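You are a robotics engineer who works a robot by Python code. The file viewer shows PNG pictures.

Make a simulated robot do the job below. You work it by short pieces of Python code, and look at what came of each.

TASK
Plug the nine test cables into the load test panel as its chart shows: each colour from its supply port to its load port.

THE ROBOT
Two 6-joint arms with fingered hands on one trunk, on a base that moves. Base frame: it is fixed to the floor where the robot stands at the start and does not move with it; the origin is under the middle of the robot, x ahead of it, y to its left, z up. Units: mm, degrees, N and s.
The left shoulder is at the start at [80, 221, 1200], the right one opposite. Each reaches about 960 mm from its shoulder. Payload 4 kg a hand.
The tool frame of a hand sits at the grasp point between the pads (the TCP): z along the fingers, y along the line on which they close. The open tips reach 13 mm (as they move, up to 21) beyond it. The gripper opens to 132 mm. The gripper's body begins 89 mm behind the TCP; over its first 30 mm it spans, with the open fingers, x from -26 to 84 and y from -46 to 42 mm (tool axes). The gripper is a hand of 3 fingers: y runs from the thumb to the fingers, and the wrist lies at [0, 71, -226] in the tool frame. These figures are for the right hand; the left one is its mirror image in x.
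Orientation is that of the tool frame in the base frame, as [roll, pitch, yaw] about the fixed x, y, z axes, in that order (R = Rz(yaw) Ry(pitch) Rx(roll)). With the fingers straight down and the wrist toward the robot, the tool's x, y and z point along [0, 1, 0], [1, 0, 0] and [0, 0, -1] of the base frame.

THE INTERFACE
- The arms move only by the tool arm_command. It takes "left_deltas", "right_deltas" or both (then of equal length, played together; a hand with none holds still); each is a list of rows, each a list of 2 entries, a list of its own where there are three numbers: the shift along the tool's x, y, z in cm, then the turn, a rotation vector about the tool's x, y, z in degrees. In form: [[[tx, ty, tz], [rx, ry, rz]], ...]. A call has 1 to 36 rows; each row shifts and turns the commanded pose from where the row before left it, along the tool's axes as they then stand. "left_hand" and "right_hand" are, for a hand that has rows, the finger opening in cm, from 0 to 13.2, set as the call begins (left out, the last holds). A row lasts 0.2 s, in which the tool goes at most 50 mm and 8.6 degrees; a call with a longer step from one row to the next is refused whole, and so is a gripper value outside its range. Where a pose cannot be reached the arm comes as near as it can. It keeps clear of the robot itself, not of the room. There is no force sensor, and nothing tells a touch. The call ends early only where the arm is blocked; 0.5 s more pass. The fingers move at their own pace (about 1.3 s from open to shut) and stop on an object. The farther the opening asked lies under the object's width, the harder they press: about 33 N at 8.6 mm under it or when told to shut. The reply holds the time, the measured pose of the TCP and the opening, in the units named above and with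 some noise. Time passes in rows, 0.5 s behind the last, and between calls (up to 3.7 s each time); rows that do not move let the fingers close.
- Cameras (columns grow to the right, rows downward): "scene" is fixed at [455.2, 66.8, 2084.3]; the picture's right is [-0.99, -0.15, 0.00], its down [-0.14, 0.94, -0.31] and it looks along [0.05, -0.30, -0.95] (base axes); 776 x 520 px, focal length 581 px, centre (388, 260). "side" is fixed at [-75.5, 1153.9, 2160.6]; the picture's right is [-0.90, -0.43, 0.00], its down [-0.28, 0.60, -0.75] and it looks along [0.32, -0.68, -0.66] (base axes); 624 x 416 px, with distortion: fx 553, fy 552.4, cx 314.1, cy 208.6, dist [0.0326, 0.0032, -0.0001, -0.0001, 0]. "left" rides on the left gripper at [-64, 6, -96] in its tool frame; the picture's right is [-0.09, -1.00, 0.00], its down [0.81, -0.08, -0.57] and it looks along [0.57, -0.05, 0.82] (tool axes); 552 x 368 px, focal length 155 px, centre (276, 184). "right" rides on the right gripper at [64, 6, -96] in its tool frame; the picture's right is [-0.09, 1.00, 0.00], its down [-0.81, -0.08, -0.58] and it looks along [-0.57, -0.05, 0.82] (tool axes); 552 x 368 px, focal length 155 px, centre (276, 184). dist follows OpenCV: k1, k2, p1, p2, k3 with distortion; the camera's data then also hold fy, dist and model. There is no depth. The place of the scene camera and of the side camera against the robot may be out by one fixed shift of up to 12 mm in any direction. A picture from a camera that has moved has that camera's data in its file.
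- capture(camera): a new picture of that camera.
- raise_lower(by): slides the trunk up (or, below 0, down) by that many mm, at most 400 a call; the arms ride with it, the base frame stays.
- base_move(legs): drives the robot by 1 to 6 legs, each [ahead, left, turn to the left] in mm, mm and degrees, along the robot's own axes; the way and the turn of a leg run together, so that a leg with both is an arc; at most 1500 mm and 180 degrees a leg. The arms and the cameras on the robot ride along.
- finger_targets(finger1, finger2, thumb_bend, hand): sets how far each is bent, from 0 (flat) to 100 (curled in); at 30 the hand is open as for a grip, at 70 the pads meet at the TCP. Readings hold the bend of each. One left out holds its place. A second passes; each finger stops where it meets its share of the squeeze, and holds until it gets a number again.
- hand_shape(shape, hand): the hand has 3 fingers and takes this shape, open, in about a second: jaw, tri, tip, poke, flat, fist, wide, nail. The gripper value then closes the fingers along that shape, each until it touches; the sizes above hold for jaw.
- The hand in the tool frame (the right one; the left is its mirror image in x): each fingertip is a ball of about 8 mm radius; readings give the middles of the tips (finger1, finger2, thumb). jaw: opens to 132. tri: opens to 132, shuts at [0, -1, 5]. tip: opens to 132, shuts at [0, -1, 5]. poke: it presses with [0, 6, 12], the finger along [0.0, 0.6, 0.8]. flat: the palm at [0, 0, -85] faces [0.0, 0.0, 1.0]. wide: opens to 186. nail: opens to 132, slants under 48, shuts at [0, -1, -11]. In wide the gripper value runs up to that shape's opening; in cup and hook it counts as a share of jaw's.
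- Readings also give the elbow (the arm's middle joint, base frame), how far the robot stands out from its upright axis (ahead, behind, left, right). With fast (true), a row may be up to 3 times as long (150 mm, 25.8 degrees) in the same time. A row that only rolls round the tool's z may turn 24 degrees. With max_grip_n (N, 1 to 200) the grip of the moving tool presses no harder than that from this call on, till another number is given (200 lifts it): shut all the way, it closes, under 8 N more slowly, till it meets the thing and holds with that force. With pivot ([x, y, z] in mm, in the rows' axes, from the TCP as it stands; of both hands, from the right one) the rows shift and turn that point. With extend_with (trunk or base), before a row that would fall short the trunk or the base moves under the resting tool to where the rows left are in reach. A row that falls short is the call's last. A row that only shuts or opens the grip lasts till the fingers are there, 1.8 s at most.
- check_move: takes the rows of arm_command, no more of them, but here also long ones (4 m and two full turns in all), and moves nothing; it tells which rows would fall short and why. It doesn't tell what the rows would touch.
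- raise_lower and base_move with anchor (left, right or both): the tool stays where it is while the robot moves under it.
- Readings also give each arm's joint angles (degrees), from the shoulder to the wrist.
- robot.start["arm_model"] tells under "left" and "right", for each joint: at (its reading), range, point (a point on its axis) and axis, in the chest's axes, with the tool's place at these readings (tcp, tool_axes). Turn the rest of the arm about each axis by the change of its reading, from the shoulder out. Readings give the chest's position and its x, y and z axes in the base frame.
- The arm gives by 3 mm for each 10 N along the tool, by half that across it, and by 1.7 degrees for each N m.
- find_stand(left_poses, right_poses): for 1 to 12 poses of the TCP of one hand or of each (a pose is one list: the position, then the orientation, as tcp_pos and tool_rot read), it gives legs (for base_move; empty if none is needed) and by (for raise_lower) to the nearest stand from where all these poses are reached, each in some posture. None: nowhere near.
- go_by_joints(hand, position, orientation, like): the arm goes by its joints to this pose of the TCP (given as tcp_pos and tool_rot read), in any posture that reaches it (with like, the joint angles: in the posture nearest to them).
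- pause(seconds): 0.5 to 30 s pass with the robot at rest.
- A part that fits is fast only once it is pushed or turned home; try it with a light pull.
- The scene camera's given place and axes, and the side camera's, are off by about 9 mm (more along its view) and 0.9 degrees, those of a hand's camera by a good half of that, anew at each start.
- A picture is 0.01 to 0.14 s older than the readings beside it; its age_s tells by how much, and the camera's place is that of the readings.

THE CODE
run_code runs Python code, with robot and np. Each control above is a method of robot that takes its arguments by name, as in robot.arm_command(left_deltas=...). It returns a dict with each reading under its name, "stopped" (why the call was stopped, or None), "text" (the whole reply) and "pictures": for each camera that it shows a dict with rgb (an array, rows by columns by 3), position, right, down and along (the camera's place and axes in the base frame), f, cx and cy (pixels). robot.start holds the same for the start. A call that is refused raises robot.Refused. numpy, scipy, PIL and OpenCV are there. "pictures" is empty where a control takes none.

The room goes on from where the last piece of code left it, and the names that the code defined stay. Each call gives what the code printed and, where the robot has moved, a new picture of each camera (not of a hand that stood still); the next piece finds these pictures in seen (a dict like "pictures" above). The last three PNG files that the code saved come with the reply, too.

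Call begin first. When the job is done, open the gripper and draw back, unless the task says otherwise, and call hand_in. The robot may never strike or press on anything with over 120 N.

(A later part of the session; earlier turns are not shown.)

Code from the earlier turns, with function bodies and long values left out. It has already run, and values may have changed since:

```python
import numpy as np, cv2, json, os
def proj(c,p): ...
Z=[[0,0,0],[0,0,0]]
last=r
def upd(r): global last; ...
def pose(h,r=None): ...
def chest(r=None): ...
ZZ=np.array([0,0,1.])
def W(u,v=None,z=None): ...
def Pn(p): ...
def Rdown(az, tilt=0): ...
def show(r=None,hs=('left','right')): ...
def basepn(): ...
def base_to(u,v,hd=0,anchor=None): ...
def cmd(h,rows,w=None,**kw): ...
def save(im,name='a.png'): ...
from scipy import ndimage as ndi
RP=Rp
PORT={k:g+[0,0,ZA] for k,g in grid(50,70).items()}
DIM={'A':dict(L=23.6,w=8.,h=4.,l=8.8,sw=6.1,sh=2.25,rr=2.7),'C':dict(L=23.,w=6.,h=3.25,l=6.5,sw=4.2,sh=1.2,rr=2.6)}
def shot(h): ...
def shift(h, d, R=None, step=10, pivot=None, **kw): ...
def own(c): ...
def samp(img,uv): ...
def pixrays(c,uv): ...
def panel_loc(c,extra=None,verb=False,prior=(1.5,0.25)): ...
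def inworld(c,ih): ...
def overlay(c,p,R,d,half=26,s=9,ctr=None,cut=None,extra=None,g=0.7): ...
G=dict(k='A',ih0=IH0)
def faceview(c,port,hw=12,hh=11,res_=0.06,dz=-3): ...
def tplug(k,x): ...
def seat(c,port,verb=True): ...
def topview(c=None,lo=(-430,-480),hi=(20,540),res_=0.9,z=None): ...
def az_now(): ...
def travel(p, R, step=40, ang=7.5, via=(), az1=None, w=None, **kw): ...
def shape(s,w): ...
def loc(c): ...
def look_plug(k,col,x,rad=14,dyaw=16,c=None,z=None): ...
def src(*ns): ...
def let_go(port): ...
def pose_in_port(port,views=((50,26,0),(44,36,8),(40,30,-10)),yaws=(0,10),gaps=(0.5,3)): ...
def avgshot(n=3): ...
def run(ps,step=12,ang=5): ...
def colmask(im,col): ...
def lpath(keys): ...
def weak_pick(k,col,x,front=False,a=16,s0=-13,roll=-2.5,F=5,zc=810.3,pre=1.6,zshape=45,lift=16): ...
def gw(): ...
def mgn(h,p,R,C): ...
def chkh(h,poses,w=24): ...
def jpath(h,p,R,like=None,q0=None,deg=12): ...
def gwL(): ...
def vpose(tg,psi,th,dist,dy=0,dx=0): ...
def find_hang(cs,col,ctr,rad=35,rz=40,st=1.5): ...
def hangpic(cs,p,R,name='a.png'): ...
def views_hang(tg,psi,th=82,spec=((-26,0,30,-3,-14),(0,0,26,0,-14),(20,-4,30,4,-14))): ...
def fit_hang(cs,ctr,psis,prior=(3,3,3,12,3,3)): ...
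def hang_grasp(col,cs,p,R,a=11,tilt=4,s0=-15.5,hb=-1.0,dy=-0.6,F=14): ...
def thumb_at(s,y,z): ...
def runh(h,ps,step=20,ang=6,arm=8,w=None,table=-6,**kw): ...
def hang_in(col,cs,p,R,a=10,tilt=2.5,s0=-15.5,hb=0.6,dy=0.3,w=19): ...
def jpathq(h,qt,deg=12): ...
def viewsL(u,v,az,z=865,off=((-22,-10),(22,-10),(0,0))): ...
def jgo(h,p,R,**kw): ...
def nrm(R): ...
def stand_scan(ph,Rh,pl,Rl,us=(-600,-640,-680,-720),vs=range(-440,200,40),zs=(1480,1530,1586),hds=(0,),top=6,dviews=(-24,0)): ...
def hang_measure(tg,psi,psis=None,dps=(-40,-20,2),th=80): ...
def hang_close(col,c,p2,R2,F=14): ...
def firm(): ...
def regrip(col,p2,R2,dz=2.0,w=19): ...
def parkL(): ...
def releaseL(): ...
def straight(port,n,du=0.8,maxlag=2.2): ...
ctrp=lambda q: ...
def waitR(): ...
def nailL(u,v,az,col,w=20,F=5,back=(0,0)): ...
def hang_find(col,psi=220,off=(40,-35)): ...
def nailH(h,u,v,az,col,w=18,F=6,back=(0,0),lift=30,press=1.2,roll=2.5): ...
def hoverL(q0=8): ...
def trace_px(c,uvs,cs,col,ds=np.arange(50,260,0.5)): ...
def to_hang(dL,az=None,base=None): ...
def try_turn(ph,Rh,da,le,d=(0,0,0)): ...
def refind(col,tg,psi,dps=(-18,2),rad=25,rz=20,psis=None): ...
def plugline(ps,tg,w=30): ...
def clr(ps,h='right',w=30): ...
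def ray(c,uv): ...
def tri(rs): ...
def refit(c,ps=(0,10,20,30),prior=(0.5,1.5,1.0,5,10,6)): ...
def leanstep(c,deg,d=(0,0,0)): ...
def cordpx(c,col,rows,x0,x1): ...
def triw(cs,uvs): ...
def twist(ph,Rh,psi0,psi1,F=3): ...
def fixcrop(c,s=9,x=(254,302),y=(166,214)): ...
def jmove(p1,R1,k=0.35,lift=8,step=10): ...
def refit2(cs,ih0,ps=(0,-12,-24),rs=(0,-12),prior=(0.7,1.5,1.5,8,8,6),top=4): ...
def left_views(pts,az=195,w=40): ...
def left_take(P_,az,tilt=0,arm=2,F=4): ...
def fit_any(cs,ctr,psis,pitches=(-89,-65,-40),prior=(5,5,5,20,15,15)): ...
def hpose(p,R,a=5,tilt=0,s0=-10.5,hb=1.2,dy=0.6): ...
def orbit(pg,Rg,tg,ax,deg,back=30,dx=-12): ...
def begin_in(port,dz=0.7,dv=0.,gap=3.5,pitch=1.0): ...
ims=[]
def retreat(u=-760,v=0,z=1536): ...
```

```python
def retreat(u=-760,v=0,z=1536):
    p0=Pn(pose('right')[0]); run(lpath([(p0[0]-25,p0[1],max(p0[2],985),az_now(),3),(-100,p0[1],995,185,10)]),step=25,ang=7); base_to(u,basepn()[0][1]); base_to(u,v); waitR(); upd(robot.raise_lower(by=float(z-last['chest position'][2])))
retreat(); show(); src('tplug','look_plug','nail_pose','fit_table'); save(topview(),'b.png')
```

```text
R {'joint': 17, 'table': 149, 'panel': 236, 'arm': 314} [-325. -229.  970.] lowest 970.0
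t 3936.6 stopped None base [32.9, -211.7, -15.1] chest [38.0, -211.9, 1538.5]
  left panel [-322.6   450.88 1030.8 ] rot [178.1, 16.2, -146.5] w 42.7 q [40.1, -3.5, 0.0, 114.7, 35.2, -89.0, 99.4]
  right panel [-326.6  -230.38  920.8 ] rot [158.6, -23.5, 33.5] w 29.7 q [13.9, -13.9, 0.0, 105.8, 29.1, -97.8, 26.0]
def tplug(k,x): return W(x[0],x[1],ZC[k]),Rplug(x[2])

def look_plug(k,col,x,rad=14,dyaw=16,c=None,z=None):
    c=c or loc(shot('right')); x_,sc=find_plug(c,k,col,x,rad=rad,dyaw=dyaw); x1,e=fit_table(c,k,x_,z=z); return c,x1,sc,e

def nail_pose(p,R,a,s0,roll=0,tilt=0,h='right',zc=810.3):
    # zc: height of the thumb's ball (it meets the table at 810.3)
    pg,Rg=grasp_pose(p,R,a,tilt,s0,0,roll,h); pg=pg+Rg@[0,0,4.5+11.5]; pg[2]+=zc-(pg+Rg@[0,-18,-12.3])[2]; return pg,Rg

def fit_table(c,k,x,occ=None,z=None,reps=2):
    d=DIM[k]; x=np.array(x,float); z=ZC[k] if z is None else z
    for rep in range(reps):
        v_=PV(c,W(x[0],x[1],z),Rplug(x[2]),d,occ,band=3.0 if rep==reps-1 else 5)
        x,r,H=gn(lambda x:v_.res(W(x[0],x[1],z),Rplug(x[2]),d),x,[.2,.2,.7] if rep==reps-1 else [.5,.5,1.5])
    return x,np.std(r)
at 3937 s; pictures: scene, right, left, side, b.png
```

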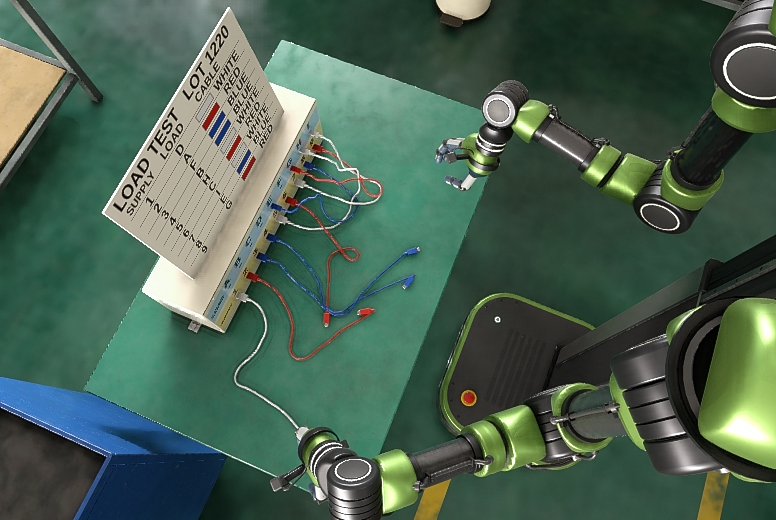

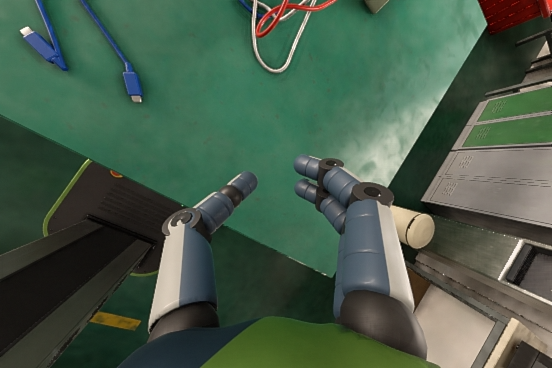

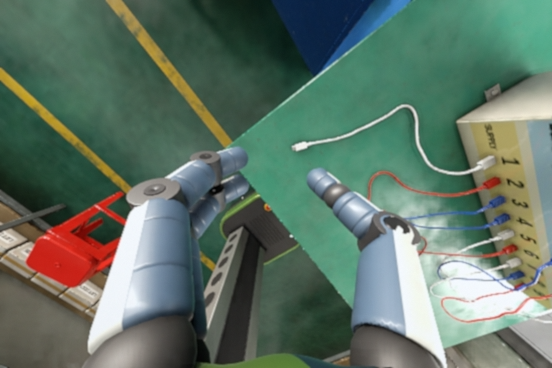

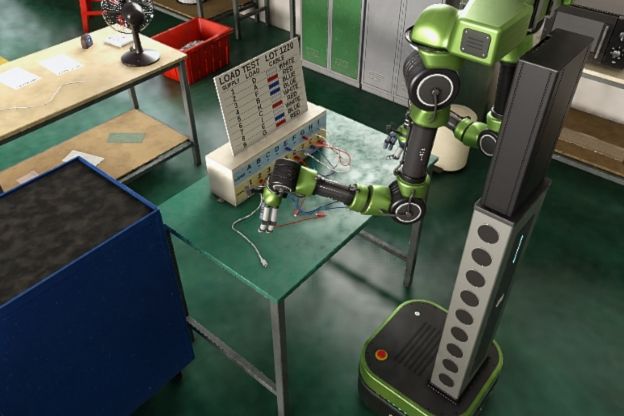

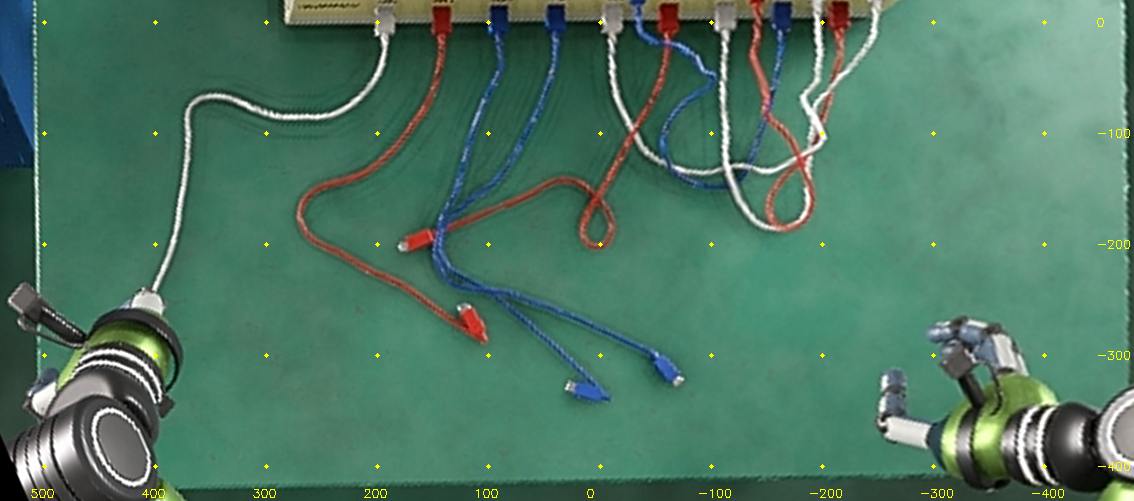

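```python
R_=Rdown(56); jgo('right',W(-318,-62,880),R_); c=loc(shot('right')); c0,x,sc,e=look_plug('C','b',(-325,-68,220),c=c); print(x,sc,e)
ok=weak_pick('C','b',x); print(ok); save(np.hstack([overlay(q,*inworld(q,G['ih']),None,half=24,s=8) for q in G['pics']]))
```

```text
[-325.55  -67.69  221.59] 1.2429587 0.7632183919503857
pick [-326.05  -66.33  222.18] sc 1.26 z 0.6 [0.63 0.19 1.44] w 7.4 7.7 fit [ 0.61  0.62  1.41 -1.29 -1.96  5.89] 0.94
True
at 3950 s; pictures: scene, right, side, a.png
```

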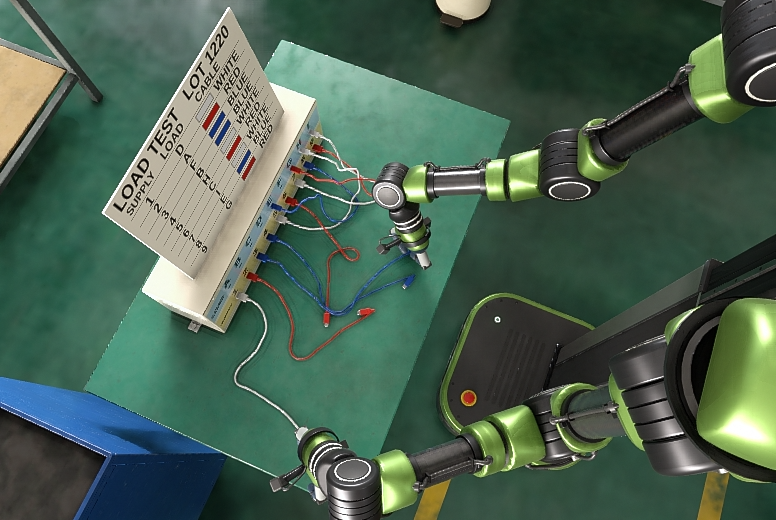

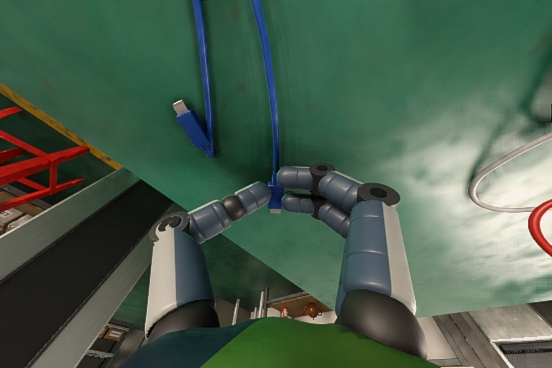

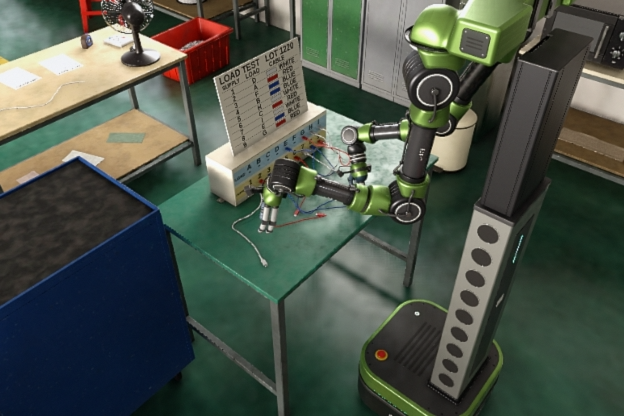

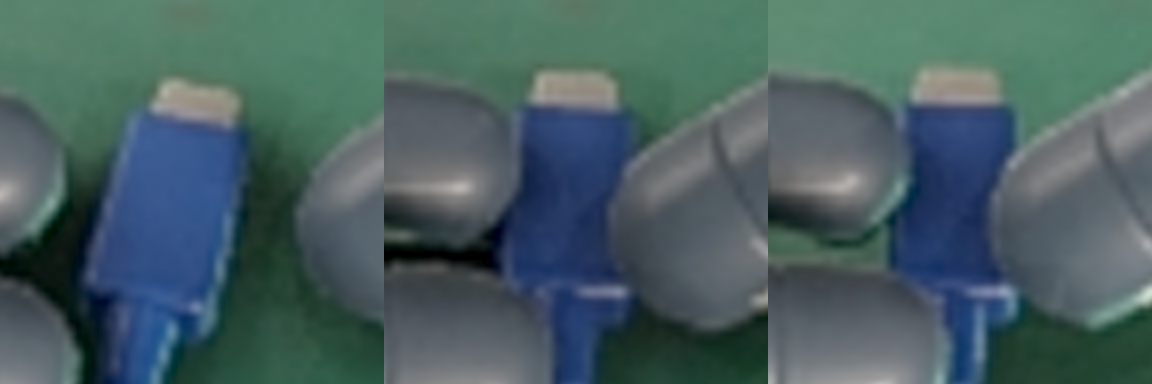

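```python
p1,R1=W(-318,-62,846),Rdown(45,38); print(mgn('right',p1,R1,chest())); jmove(p1,R1,k=0.2,lift=4,step=6); c3=shot('right'); print(gw())
csL=left_views([(-262,25,915),(-235,-15,915),(-262,0,895)],az=215)
```

```text
(30, array([ -1.71,  -5.47,   0.  ,  78.15,  52.53, -85.33,  21.33]))
[ -2.  -5.   0.  78.  53. -85.  21.] {'joint': 16, 'table': -1, 'panel': 210, 'arm': 304} every row is in reach

7.6
at 3959 s; pictures: scene, right, left, side, a.png
```

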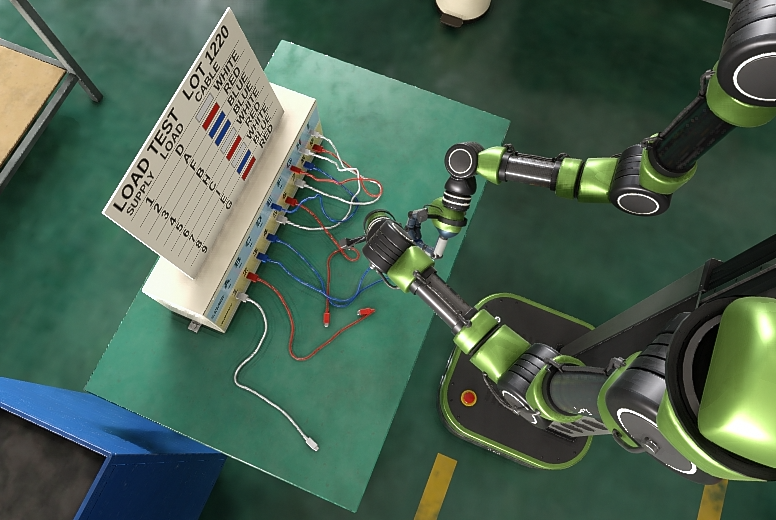

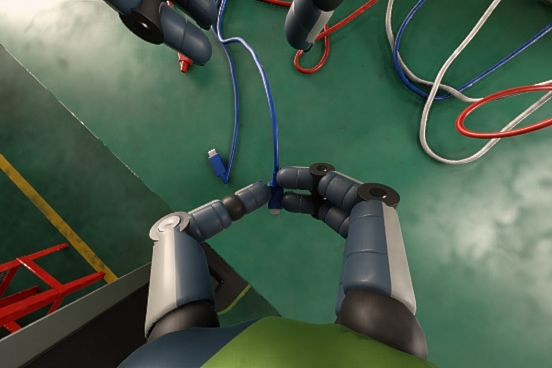

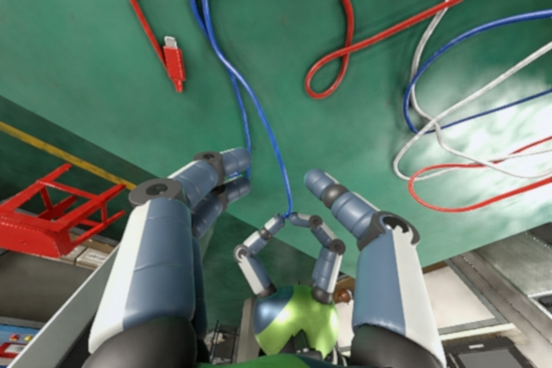

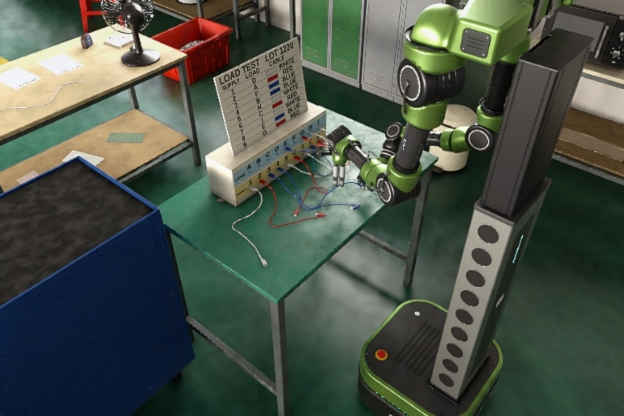

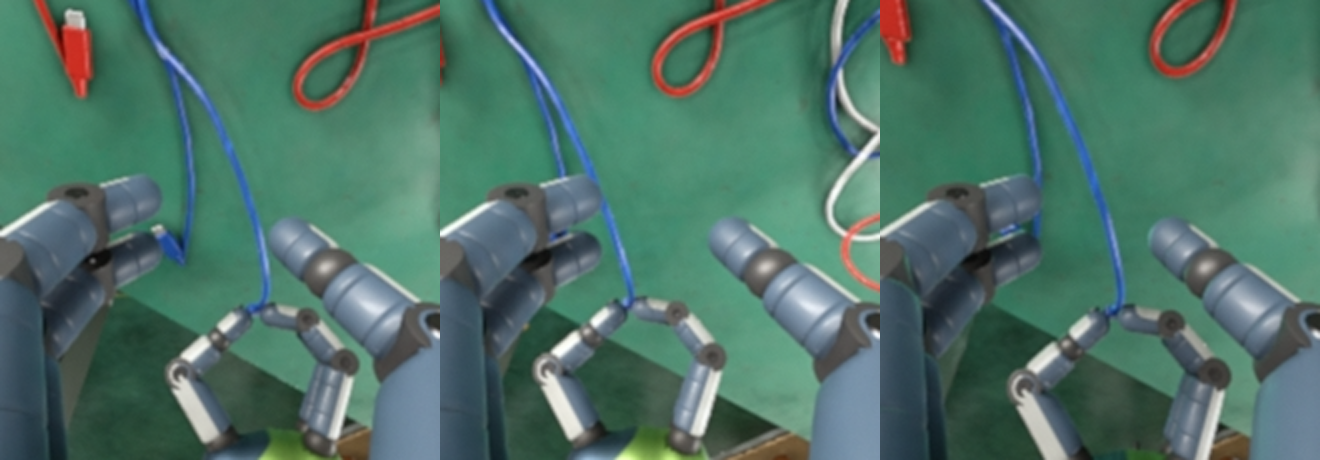

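```python
uvs=cordpx(csL[2],'b',(205,195,185,175,165,155,145,130,115),262,300); Pc=trace_px(csL[2],uvs,csL[:2]+[c3],'b'); print(Pn(inworld(c3,G['ih'])[0]+inworld(c3,G['ih'])[1]@[-33,0,0]))
```

```text
(290.0, 205) [-296.2  -47.1  861.9] 1.41 3
(288.7, 195) [-287.4  -36.9  860.6] 1.21 3
(285.9, 185) [-281.2  -27.4  857.4] 0.36 3
(283.7, 175) [-273.6  -17.4  857.3] 0.4 3
(281.3, 165) [-266.7   -8.   857.4] 0.56 3
(277.8, 155) [-258.3    3.9  865.3] 0.54 2
(274.3, 145) [-252.3   12.9  868.9] 0.35 2
(268.8, 130) [-250.7   20.6  850. ] 0.7 3
(263.1, 115) [-245.9   31.2  841.9] 1.07 3
[-308.18  -60.81  857.26]
at 3959 s; pictures: none, as the robot has not moved
```

```python
print(mgn('left',W(-272,-15,858),Rdown(224),chest())); ca,cb=left_take((-272,-15,859),224,0); cr=shot('right')
save(np.hstack([cv2.resize(q['rgb'][80:270,190:360],None,fx=2.6,fy=2.6,interpolation=cv2.INTER_CUBIC) for q in (ca,cb,cr)]))
```

```text
(19, array([-26.84,   5.11,   0.  ,  76.91,  17.17, -44.91, 153.04]))
[[-12.5, 4.6, 5.3], [11.8, 3.6, 6.0], [0.0, -3.3, 4.8]]
at 3963 s; pictures: scene, left, side, a.png
```

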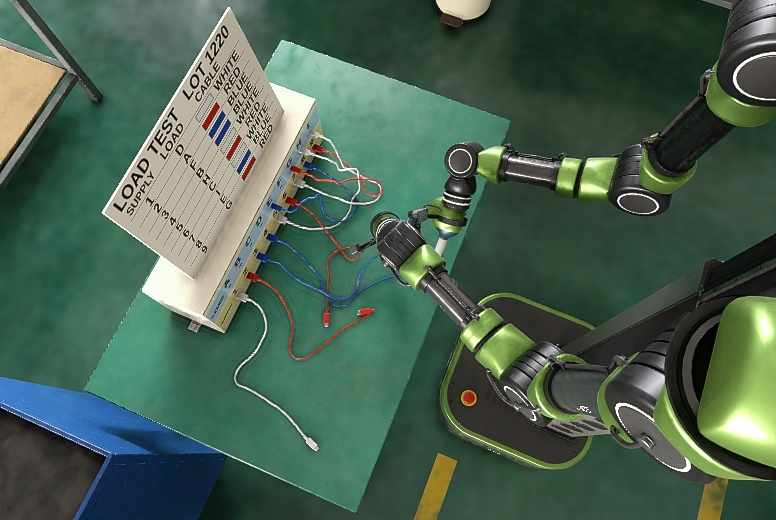

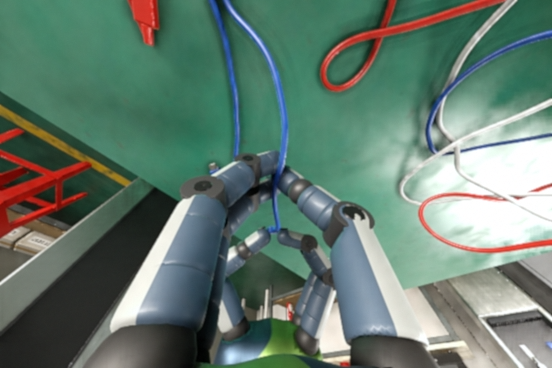

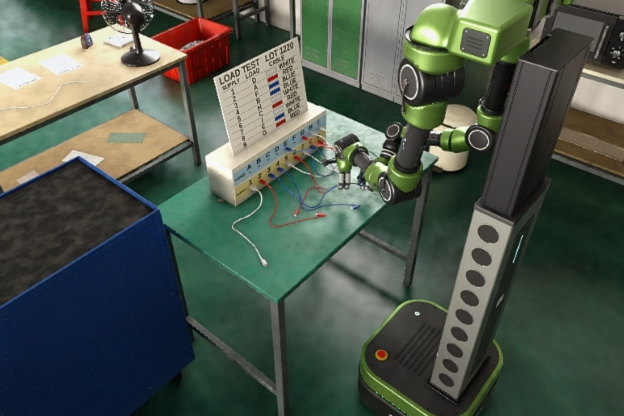

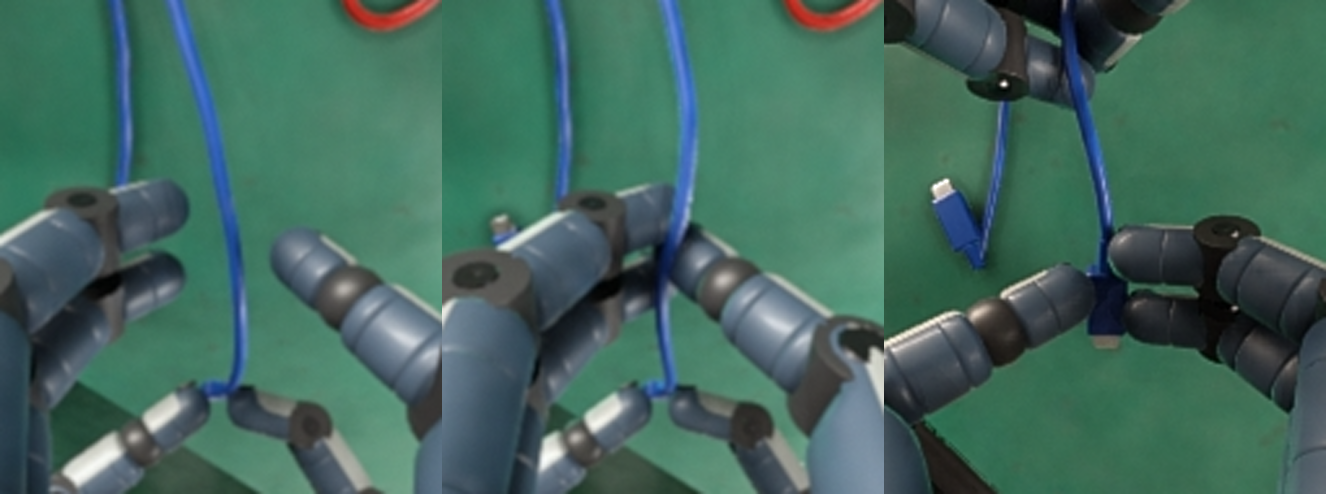

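```python
cmd('left',[Z],w=30,max_grip_n=30); shift('left',ZZ*6); ca=shot('left'); cmd('left',[Z,Z],w=0,max_grip_n=4); cb=shot('left'); print(last['left_fingertips'],Pn(pose('left')[0])); cr=shot('right')
save(np.hstack([cv2.resize(q['rgb'][80:270,190:360],None,fx=2.6,fy=2.6,interpolation=cv2.INTER_CUBIC) for q in (ca,cb,cr)]))
```

```text
[[-12.6, 4.0, 4.4], [11.5, 3.9, 5.2], [-0.5, -4.7, 4.2]] [-273.77  -15.12  864.5 ]
at 3971 s; pictures: scene, right, left, side, a.png
```

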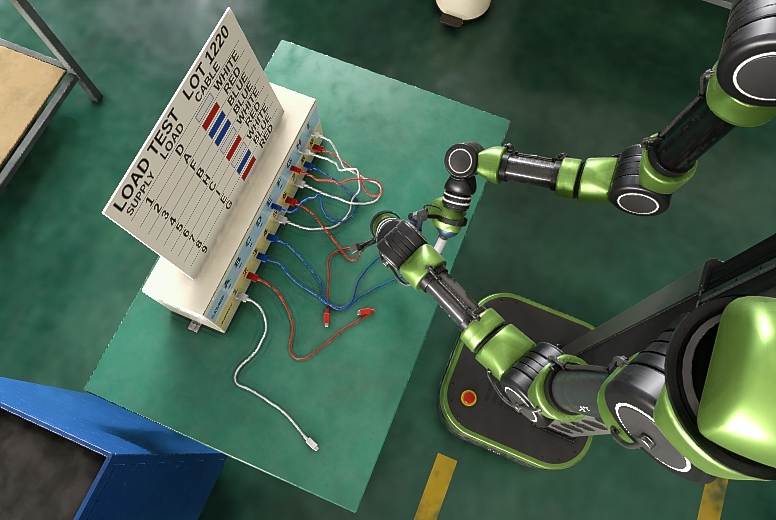

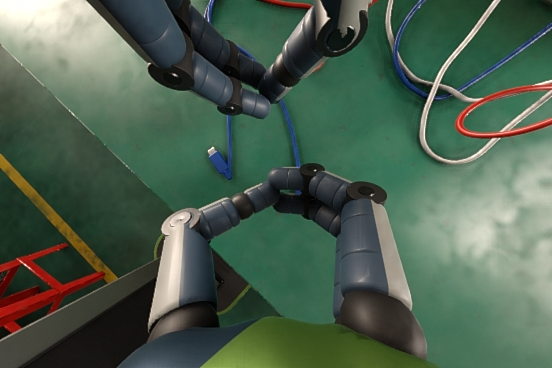

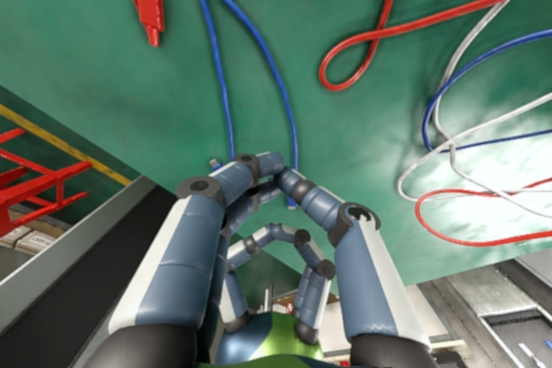

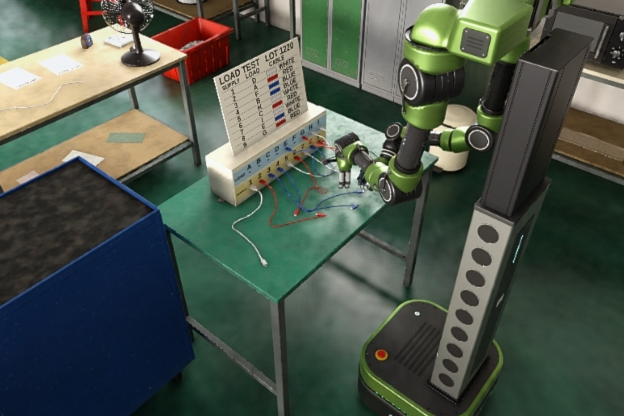

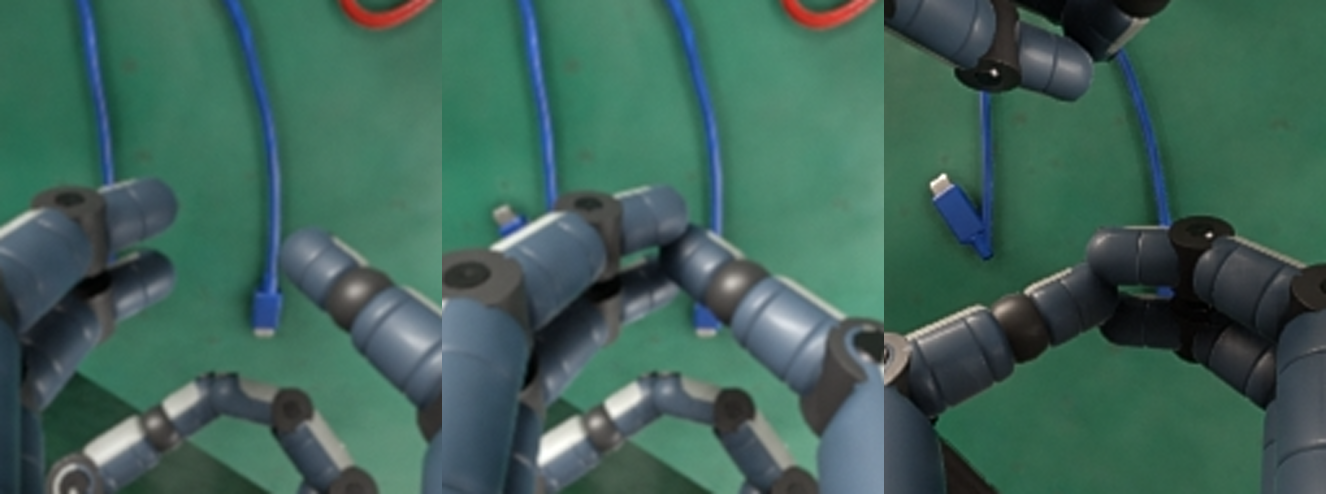

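```python
cl=shot('left'); d=pixrays(cl,np.array([[292.,206.]]))[0]; P_=cl['position']+d*(803-cl['position'][2])/d[2]; print(Pn(P_))
cmd('left',[Z],w=40,max_grip_n=30); runh('left',[(W(-250,20,930),Rdown(220)),(W(-230,110,980),Rdown(215))],step=25)
cmd('right',[Z],w=33,max_grip_n=30); jmove(W(*(Pn(P_)[:2]+[8,8]),870),Rdown(56),step=15); c0,x,sc,e=look_plug('C','b',(*Pn(P_)[:2],220),rad=16,dyaw=24); print(x,sc,e)
save(overlay(c0,*tplug('C',x),DIM['C'],half=40,s=6))
```

```text
[-310.42  -93.32  803.  ]
[ -13.   12.    0.   70.   30. -110.   49.] {'joint': 5, 'table': 29, 'panel': 215, 'arm': 90} every row is in reach

[-310.53  -91.12  227.57] 1.2967504 0.7716166545377402
at 3981 s; pictures: scene, right, left, side, a.png
```

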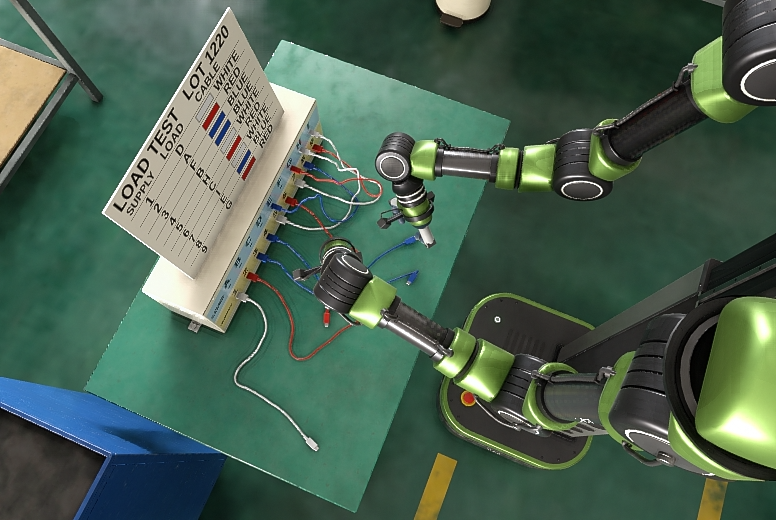

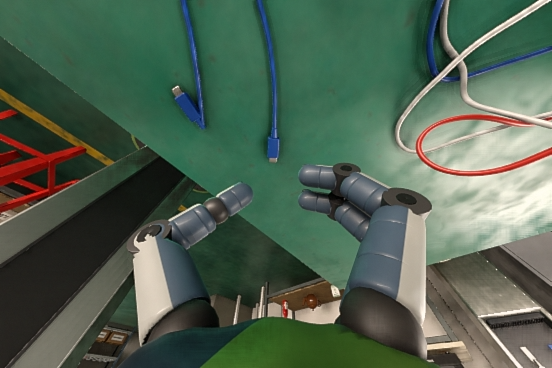

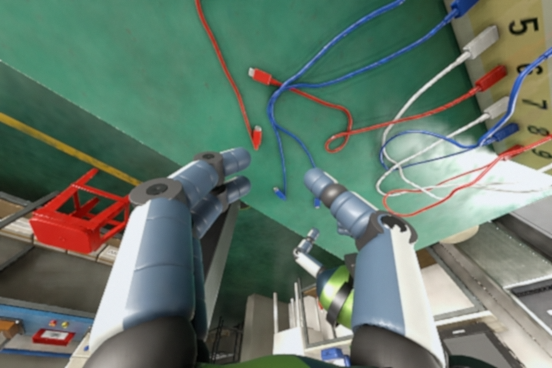

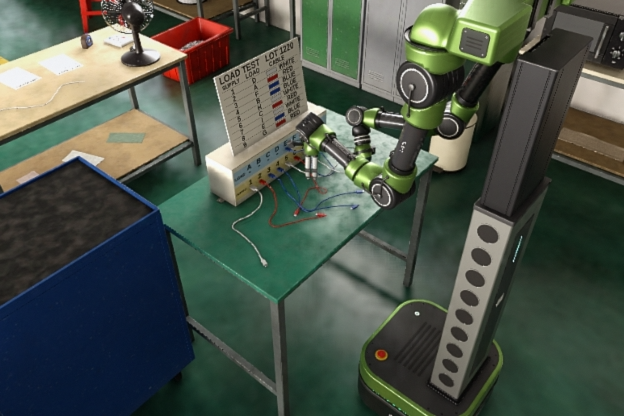

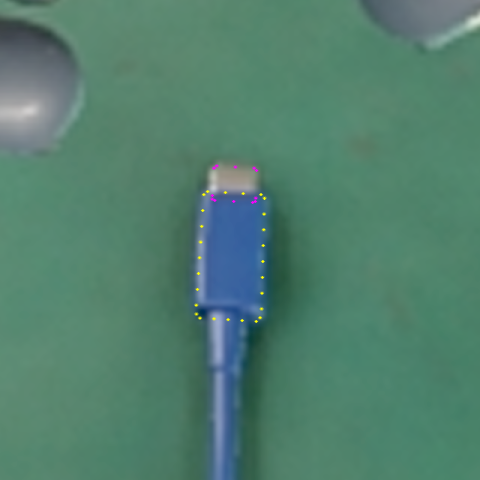

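```python
def follow(cs,col,p0,d0,n=20,step=5.,beam=60):
    M=[cv2.GaussianBlur(colmask(q['rgb'],col).astype(np.float32),(0,0),1.3) for q in cs]; OC=[own(q).astype(np.float32) for q in cs]
    def score(Pw):
        acc=0; k=0
        for q,m,oc in zip(cs,M,OC):
            w=proj(q,Pw); ok=(samp(oc,w)<0.1)&(w[:,1]>2)&(w[:,1]<330)&(w[:,0]>2)&(w[:,0]<550); acc=acc+ok*np.log(samp(m,w)+0.08); k=k+ok
        return (acc+0.7*np.log(0.3))/(k+0.7)
    rs=np.random.RandomState(0); st=[(0.,[p0+rs.randn(3)*1.2],d0) for i in range(beam)]
    for i in range(n):
        P0=np.repeat([s[1][-1] for s in st],60,0); D0=np.repeat([s[2] for s in st],60,0); D=D0+rs.randn(len(D0),3)*(0.45 if i<2 else 0.22); D/=np.linalg.norm(D,axis=1)[:,None]; P1=P0+D*step
        sc=np.repeat([s[0] for s in st],60)+score(P1)+score((P0+P1)/2)-(1 if i<2 else 4)*((D-D0)**2).sum(1); new=[]; seen_=set()
        for j in np.argsort(-sc):
            key=tuple((P1[j]/1.0).astype(int))
            if key in seen_: continue
            seen_.add(key); new.append((sc[j],st[j//60][1]+[P1[j]],D[j]))
            if len(new)==beam: break
        st=new
    Pw=np.array(st[0][1]); return ndi.gaussian_filter1d(Pw,0.9,axis=0,mode='nearest'),st[0][0]/n/2
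pp,Rp=inworld(c3,G['ih']); Pw,s_=follow(csL+[c3],'b',pp+Rp@[-33,0,0],-Rp[:,0]); print(Pn(Pw)[::2].round(1),s_)
```

```text
[[-309.5  -58.4  857.3]
 [-303.1  -54.2  860.8]
 [-296.2  -48.1  864.6]
 [-289.7  -41.2  867.6]
 [-283.1  -34.   869.7]
 [-276.7  -26.4  871.3]
 [-271.1  -18.3  871.5]
 [-265.6  -10.3  869.3]
 [-260.7   -2.3  865.9]
 [-256.7    5.3  861.1]
 [-253.2   11.2  856.2]] -0.5036200254517452
at 3981 s; pictures: none, as the robot has not moved
```

```python
def lviews(pts,az,w=40):
    p0=pose('left')[0]; pL=W(np.array(pts[0])+[5,5,35]); ps,qt=jpath('left',pL,Rdown(az)); runh('left',ps,step=35,ang=7.5,w=w); cs=[]
    for P_ in pts: runh('left',[(W(P_),Rdown(az))],step=25); cs.append(shot('left'))
    return cs
def cordpic(cs,Pw,name='b.png'):
    ims=[]
    for q in cs:
        im=np.ascontiguousarray(cv2.resize(q['rgb'][50:280,190:360],None,fx=1.8,fy=1.8,interpolation=cv2.INTER_CUBIC))
        for x_,y_ in proj(q,Pw): cv2.circle(im,(int((x_-190+.5)*1.8),int((y_-50+.5)*1.8)),1,(255,255,0),-1)
        ims.append(im)
    save(np.hstack(ims),name)
def take_over(col,hinge,d0,hd,s=60,azmax=226,up=3):
    e1=np.array([np.cos(np.radians(hd)),np.sin(np.radians(hd)),0]); e2=np.array([-e1[1],e1[0],0]); m=Pn(hinge)+e1*72; m[2]=Pn(hinge)[2]; az=min(hd+180,azmax-8)
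    cr=shot('right'); cs=lviews([m+e2*24+e1*8+[0,0,58],m-e2*24+e1*8+[0,0,58],m+[0,0,42]],az)+[cr]; Pw,sc=follow(cs,col,hinge,d0,n=int(s/5)+6); i=int(s/5); t=Pn(Pw[i+2])-Pn(Pw[i-2]); t/=np.linalg.norm(t)
    az=np.degrees(np.arctan2(-t[1],-t[0]))%360; tilt=float(np.clip(np.degrees(np.arcsin(-t[2])),0,18)); print('cord',Pn(Pw[i]).round(1),'az %.0f tilt %.0f score %.2f'%(az,tilt,sc)); cordpic(cs,Pw); assert sc>-0.9
    RL=Rdown(min(az,azmax),tilt); tgt=Pw[i]-RL[:,2]*up; runh('left',[(tgt-RL[:,2]*22,RL)],step=12,w=24,arm=2); runh('left',[(tgt,RL)],step=8,arm=2); ca=shot('left'); cmd('left',[Z,Z],w=0,max_grip_n=4); cb=shot('left'); cr=shot('right')
    cmd('right',[Z],w=36,max_grip_n=30); pr,Rr=pose('right'); runh('right',[(pr-Rr[:,2]*35,Rr)],step=12,arm=2); cc=shot('right')
    save(np.hstack([cv2.resize(q['rgb'][70:260,190:360],None,fx=1.9,fy=1.9,interpolation=cv2.INTER_CUBIC) for q in (ca,cb,cr,cc)]))
ok=weak_pick('C','b',x); assert ok
jmove(W(-308,-82,846),Rdown(48,38),k=0.2,lift=4,step=6); c3=shot('right'); pp,Rp=inworld(c3,G['ih']); print(gw()); take_over('b',pp+Rp@[-33,0,0],-Rp[:,0],52)
```

```text
pick [-308.91  -90.82  228.63] sc 1.31 z 0.4 [ 0.03 -0.28  0.35] w 6.2 6.5 fit [ 0.58 -0.17  0.35 -1.06 -1.5   4.05] 0.87
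[  2.  -3.   0.  76.  51. -90.  18.] {'joint': 13, 'table': 1, 'panel': 192, 'arm': 105} every row is in reach

6.3
cord [-264.3  -33.7  864.8] az 238 tilt 13 score -0.42
at 4002 s; pictures: scene, right, left, side, b.png, a.png
```

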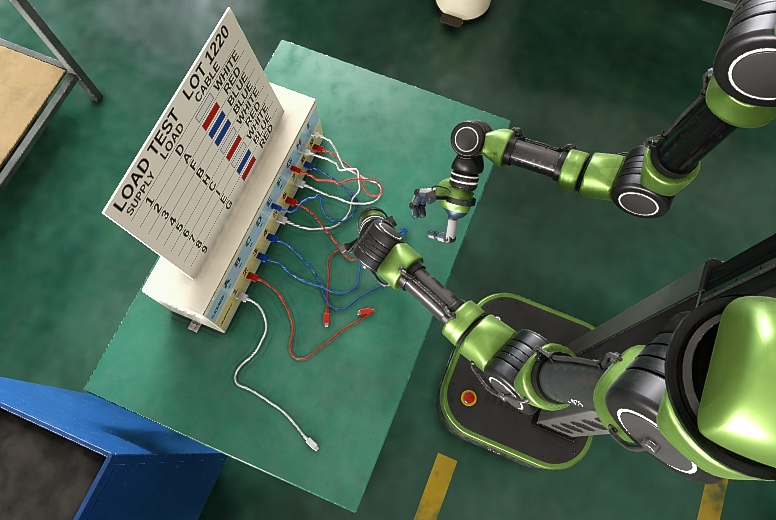

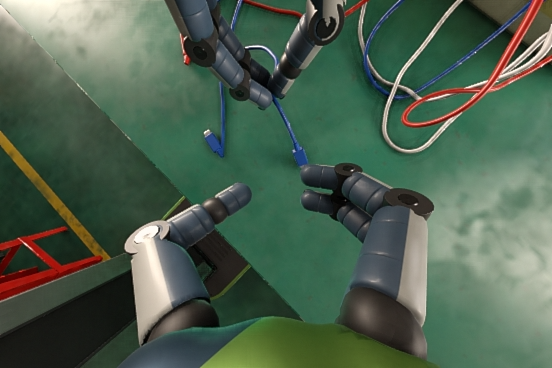

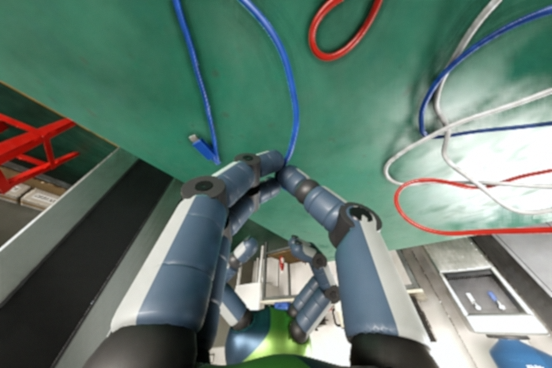

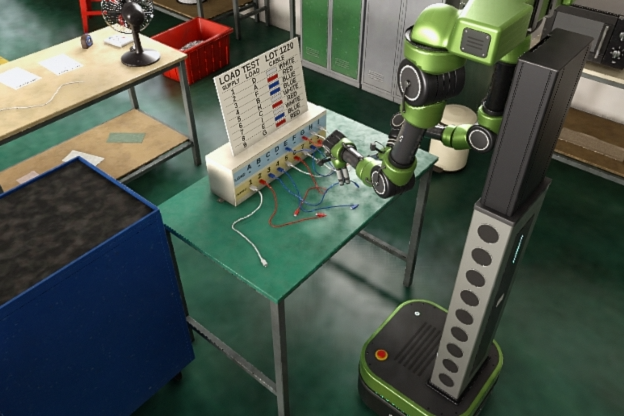

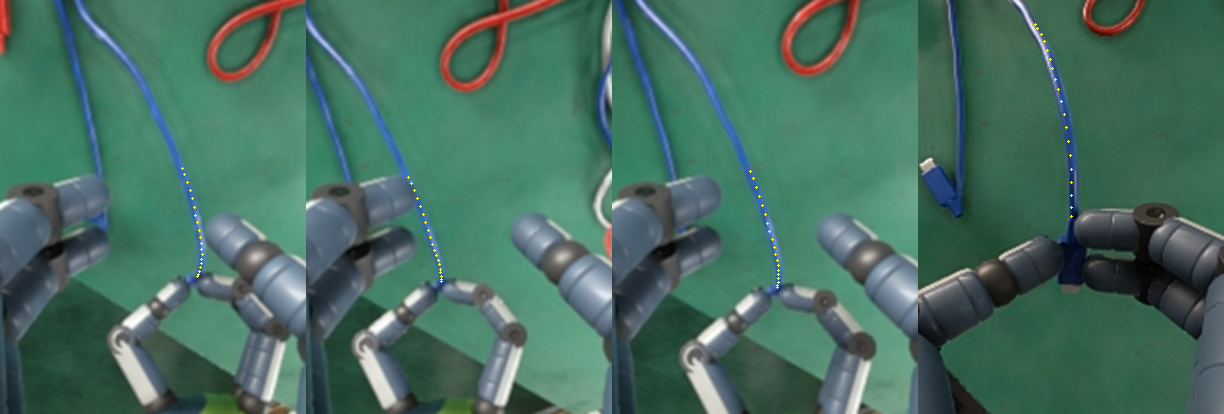

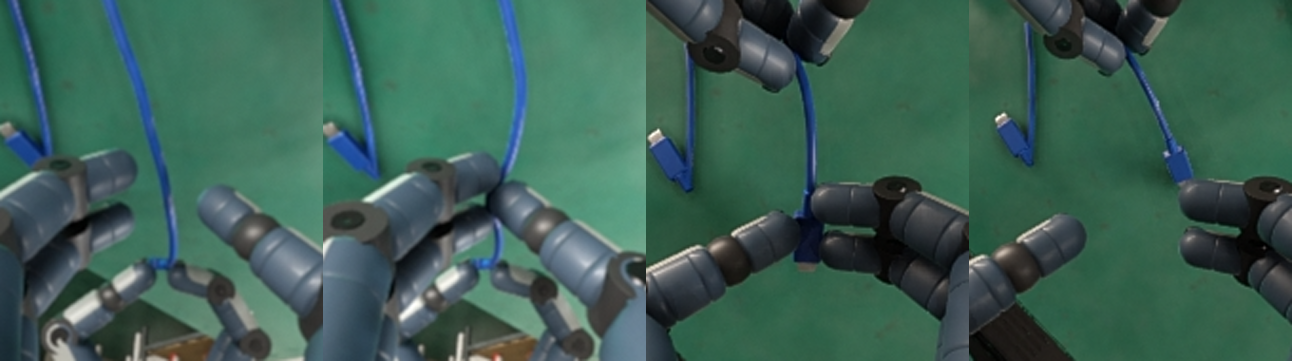

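```python
pr,Rr=pose('right'); runh('right',[(pr+RP@[-15,-70,50],Rr)],step=30); shape('jaw',30)
pl,Rl=pose('left'); runh('left',[(pl+ZZ*30,Rl)],step=8); c1=shot('right'); runh('left',[(W(-255,-45,945),Rdown(222,12))],step=8); upd(robot.pause(seconds=2)); c2=shot('right'); cl=shot('left'); print(last['left_fingertips'])
save(np.hstack([cv2.resize(q['rgb'][0:220,160:380],None,fx=2,fy=2,interpolation=cv2.INTER_CUBIC) for q in (c1,c2,cl)]))
```

```text
[[-12.2, 4.9, 7.1], [12.0, 4.2, 5.9], [-0.1, -8.2, 6.2]]
at 4012 s; pictures: scene, right, left, side, a.png
```

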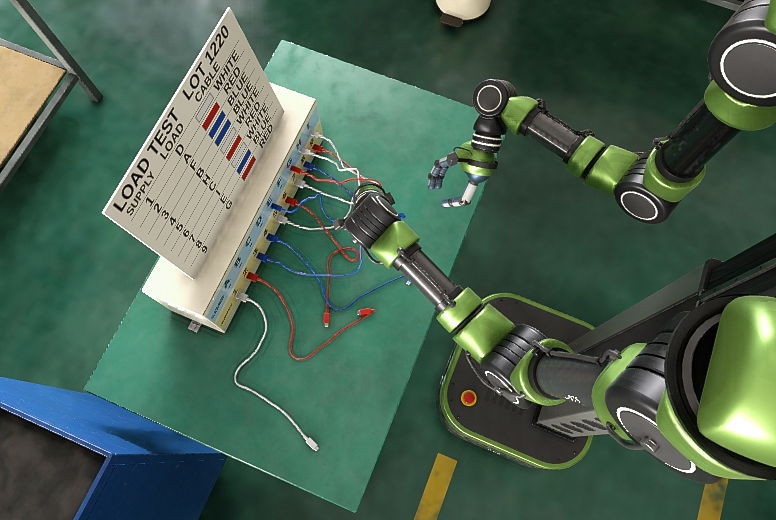

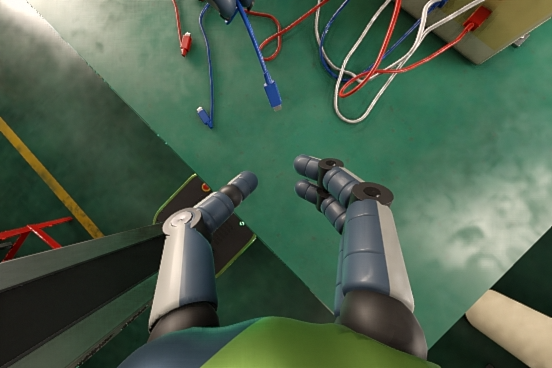

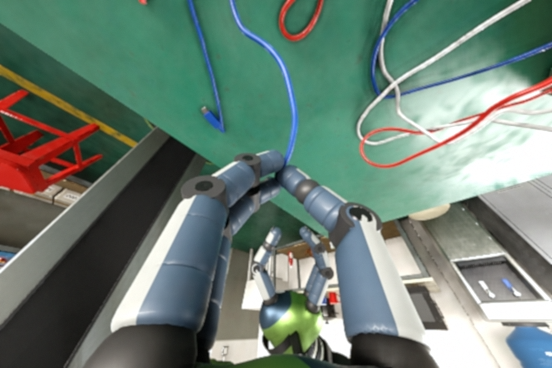

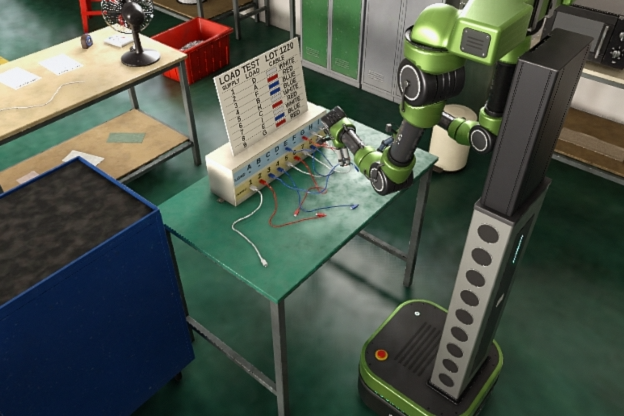

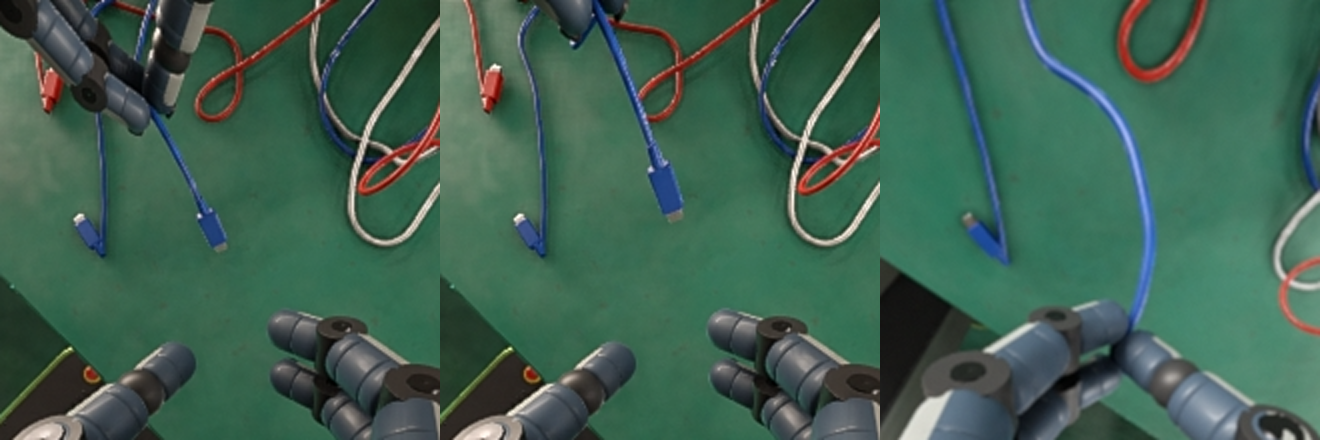

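```python
tg=W(-288,-105,900); cs=[c2]; ex=[vpose(tg,psi,th,60,0,-15) for psi,th in ((238,58),(212,55))]; print([mgn('right',*e_,chest())[0] for e_ in ex],chkh('right',ex))
for e_ in ex: runh('right',[e_],step=20); cs.append(avgshot(2))
ct,s_=find_hang(cs,'b',tg,rad=36,rz=36); print(Pn(ct),s_); ph,Rh=fit_any(cs,ct,(225,250),pitches=(-65,-45,-25)); hangpic(cs,ph,Rh,'b.png')
```

```text
[1, 24] {'joint': 1, 'table': 105, 'panel': 276, 'arm': 83}
[-268.5  -97.5  883.5] 0.8573681103253561
0.628 [-272.  -104.4  876.7] axis [-0.16 -0.52 -0.84] normal [-0.47 -0.71  0.53] 237
0.629 [-271.9 -104.3  876.5] axis [-0.17 -0.53 -0.83] normal [-0.48 -0.7   0.54] 236
0.631 [-272.  -104.4  876.8] axis [-0.16 -0.52 -0.84] normal [-0.48 -0.7   0.53] 235
at 4015 s; pictures: scene, right, side, b.png
```

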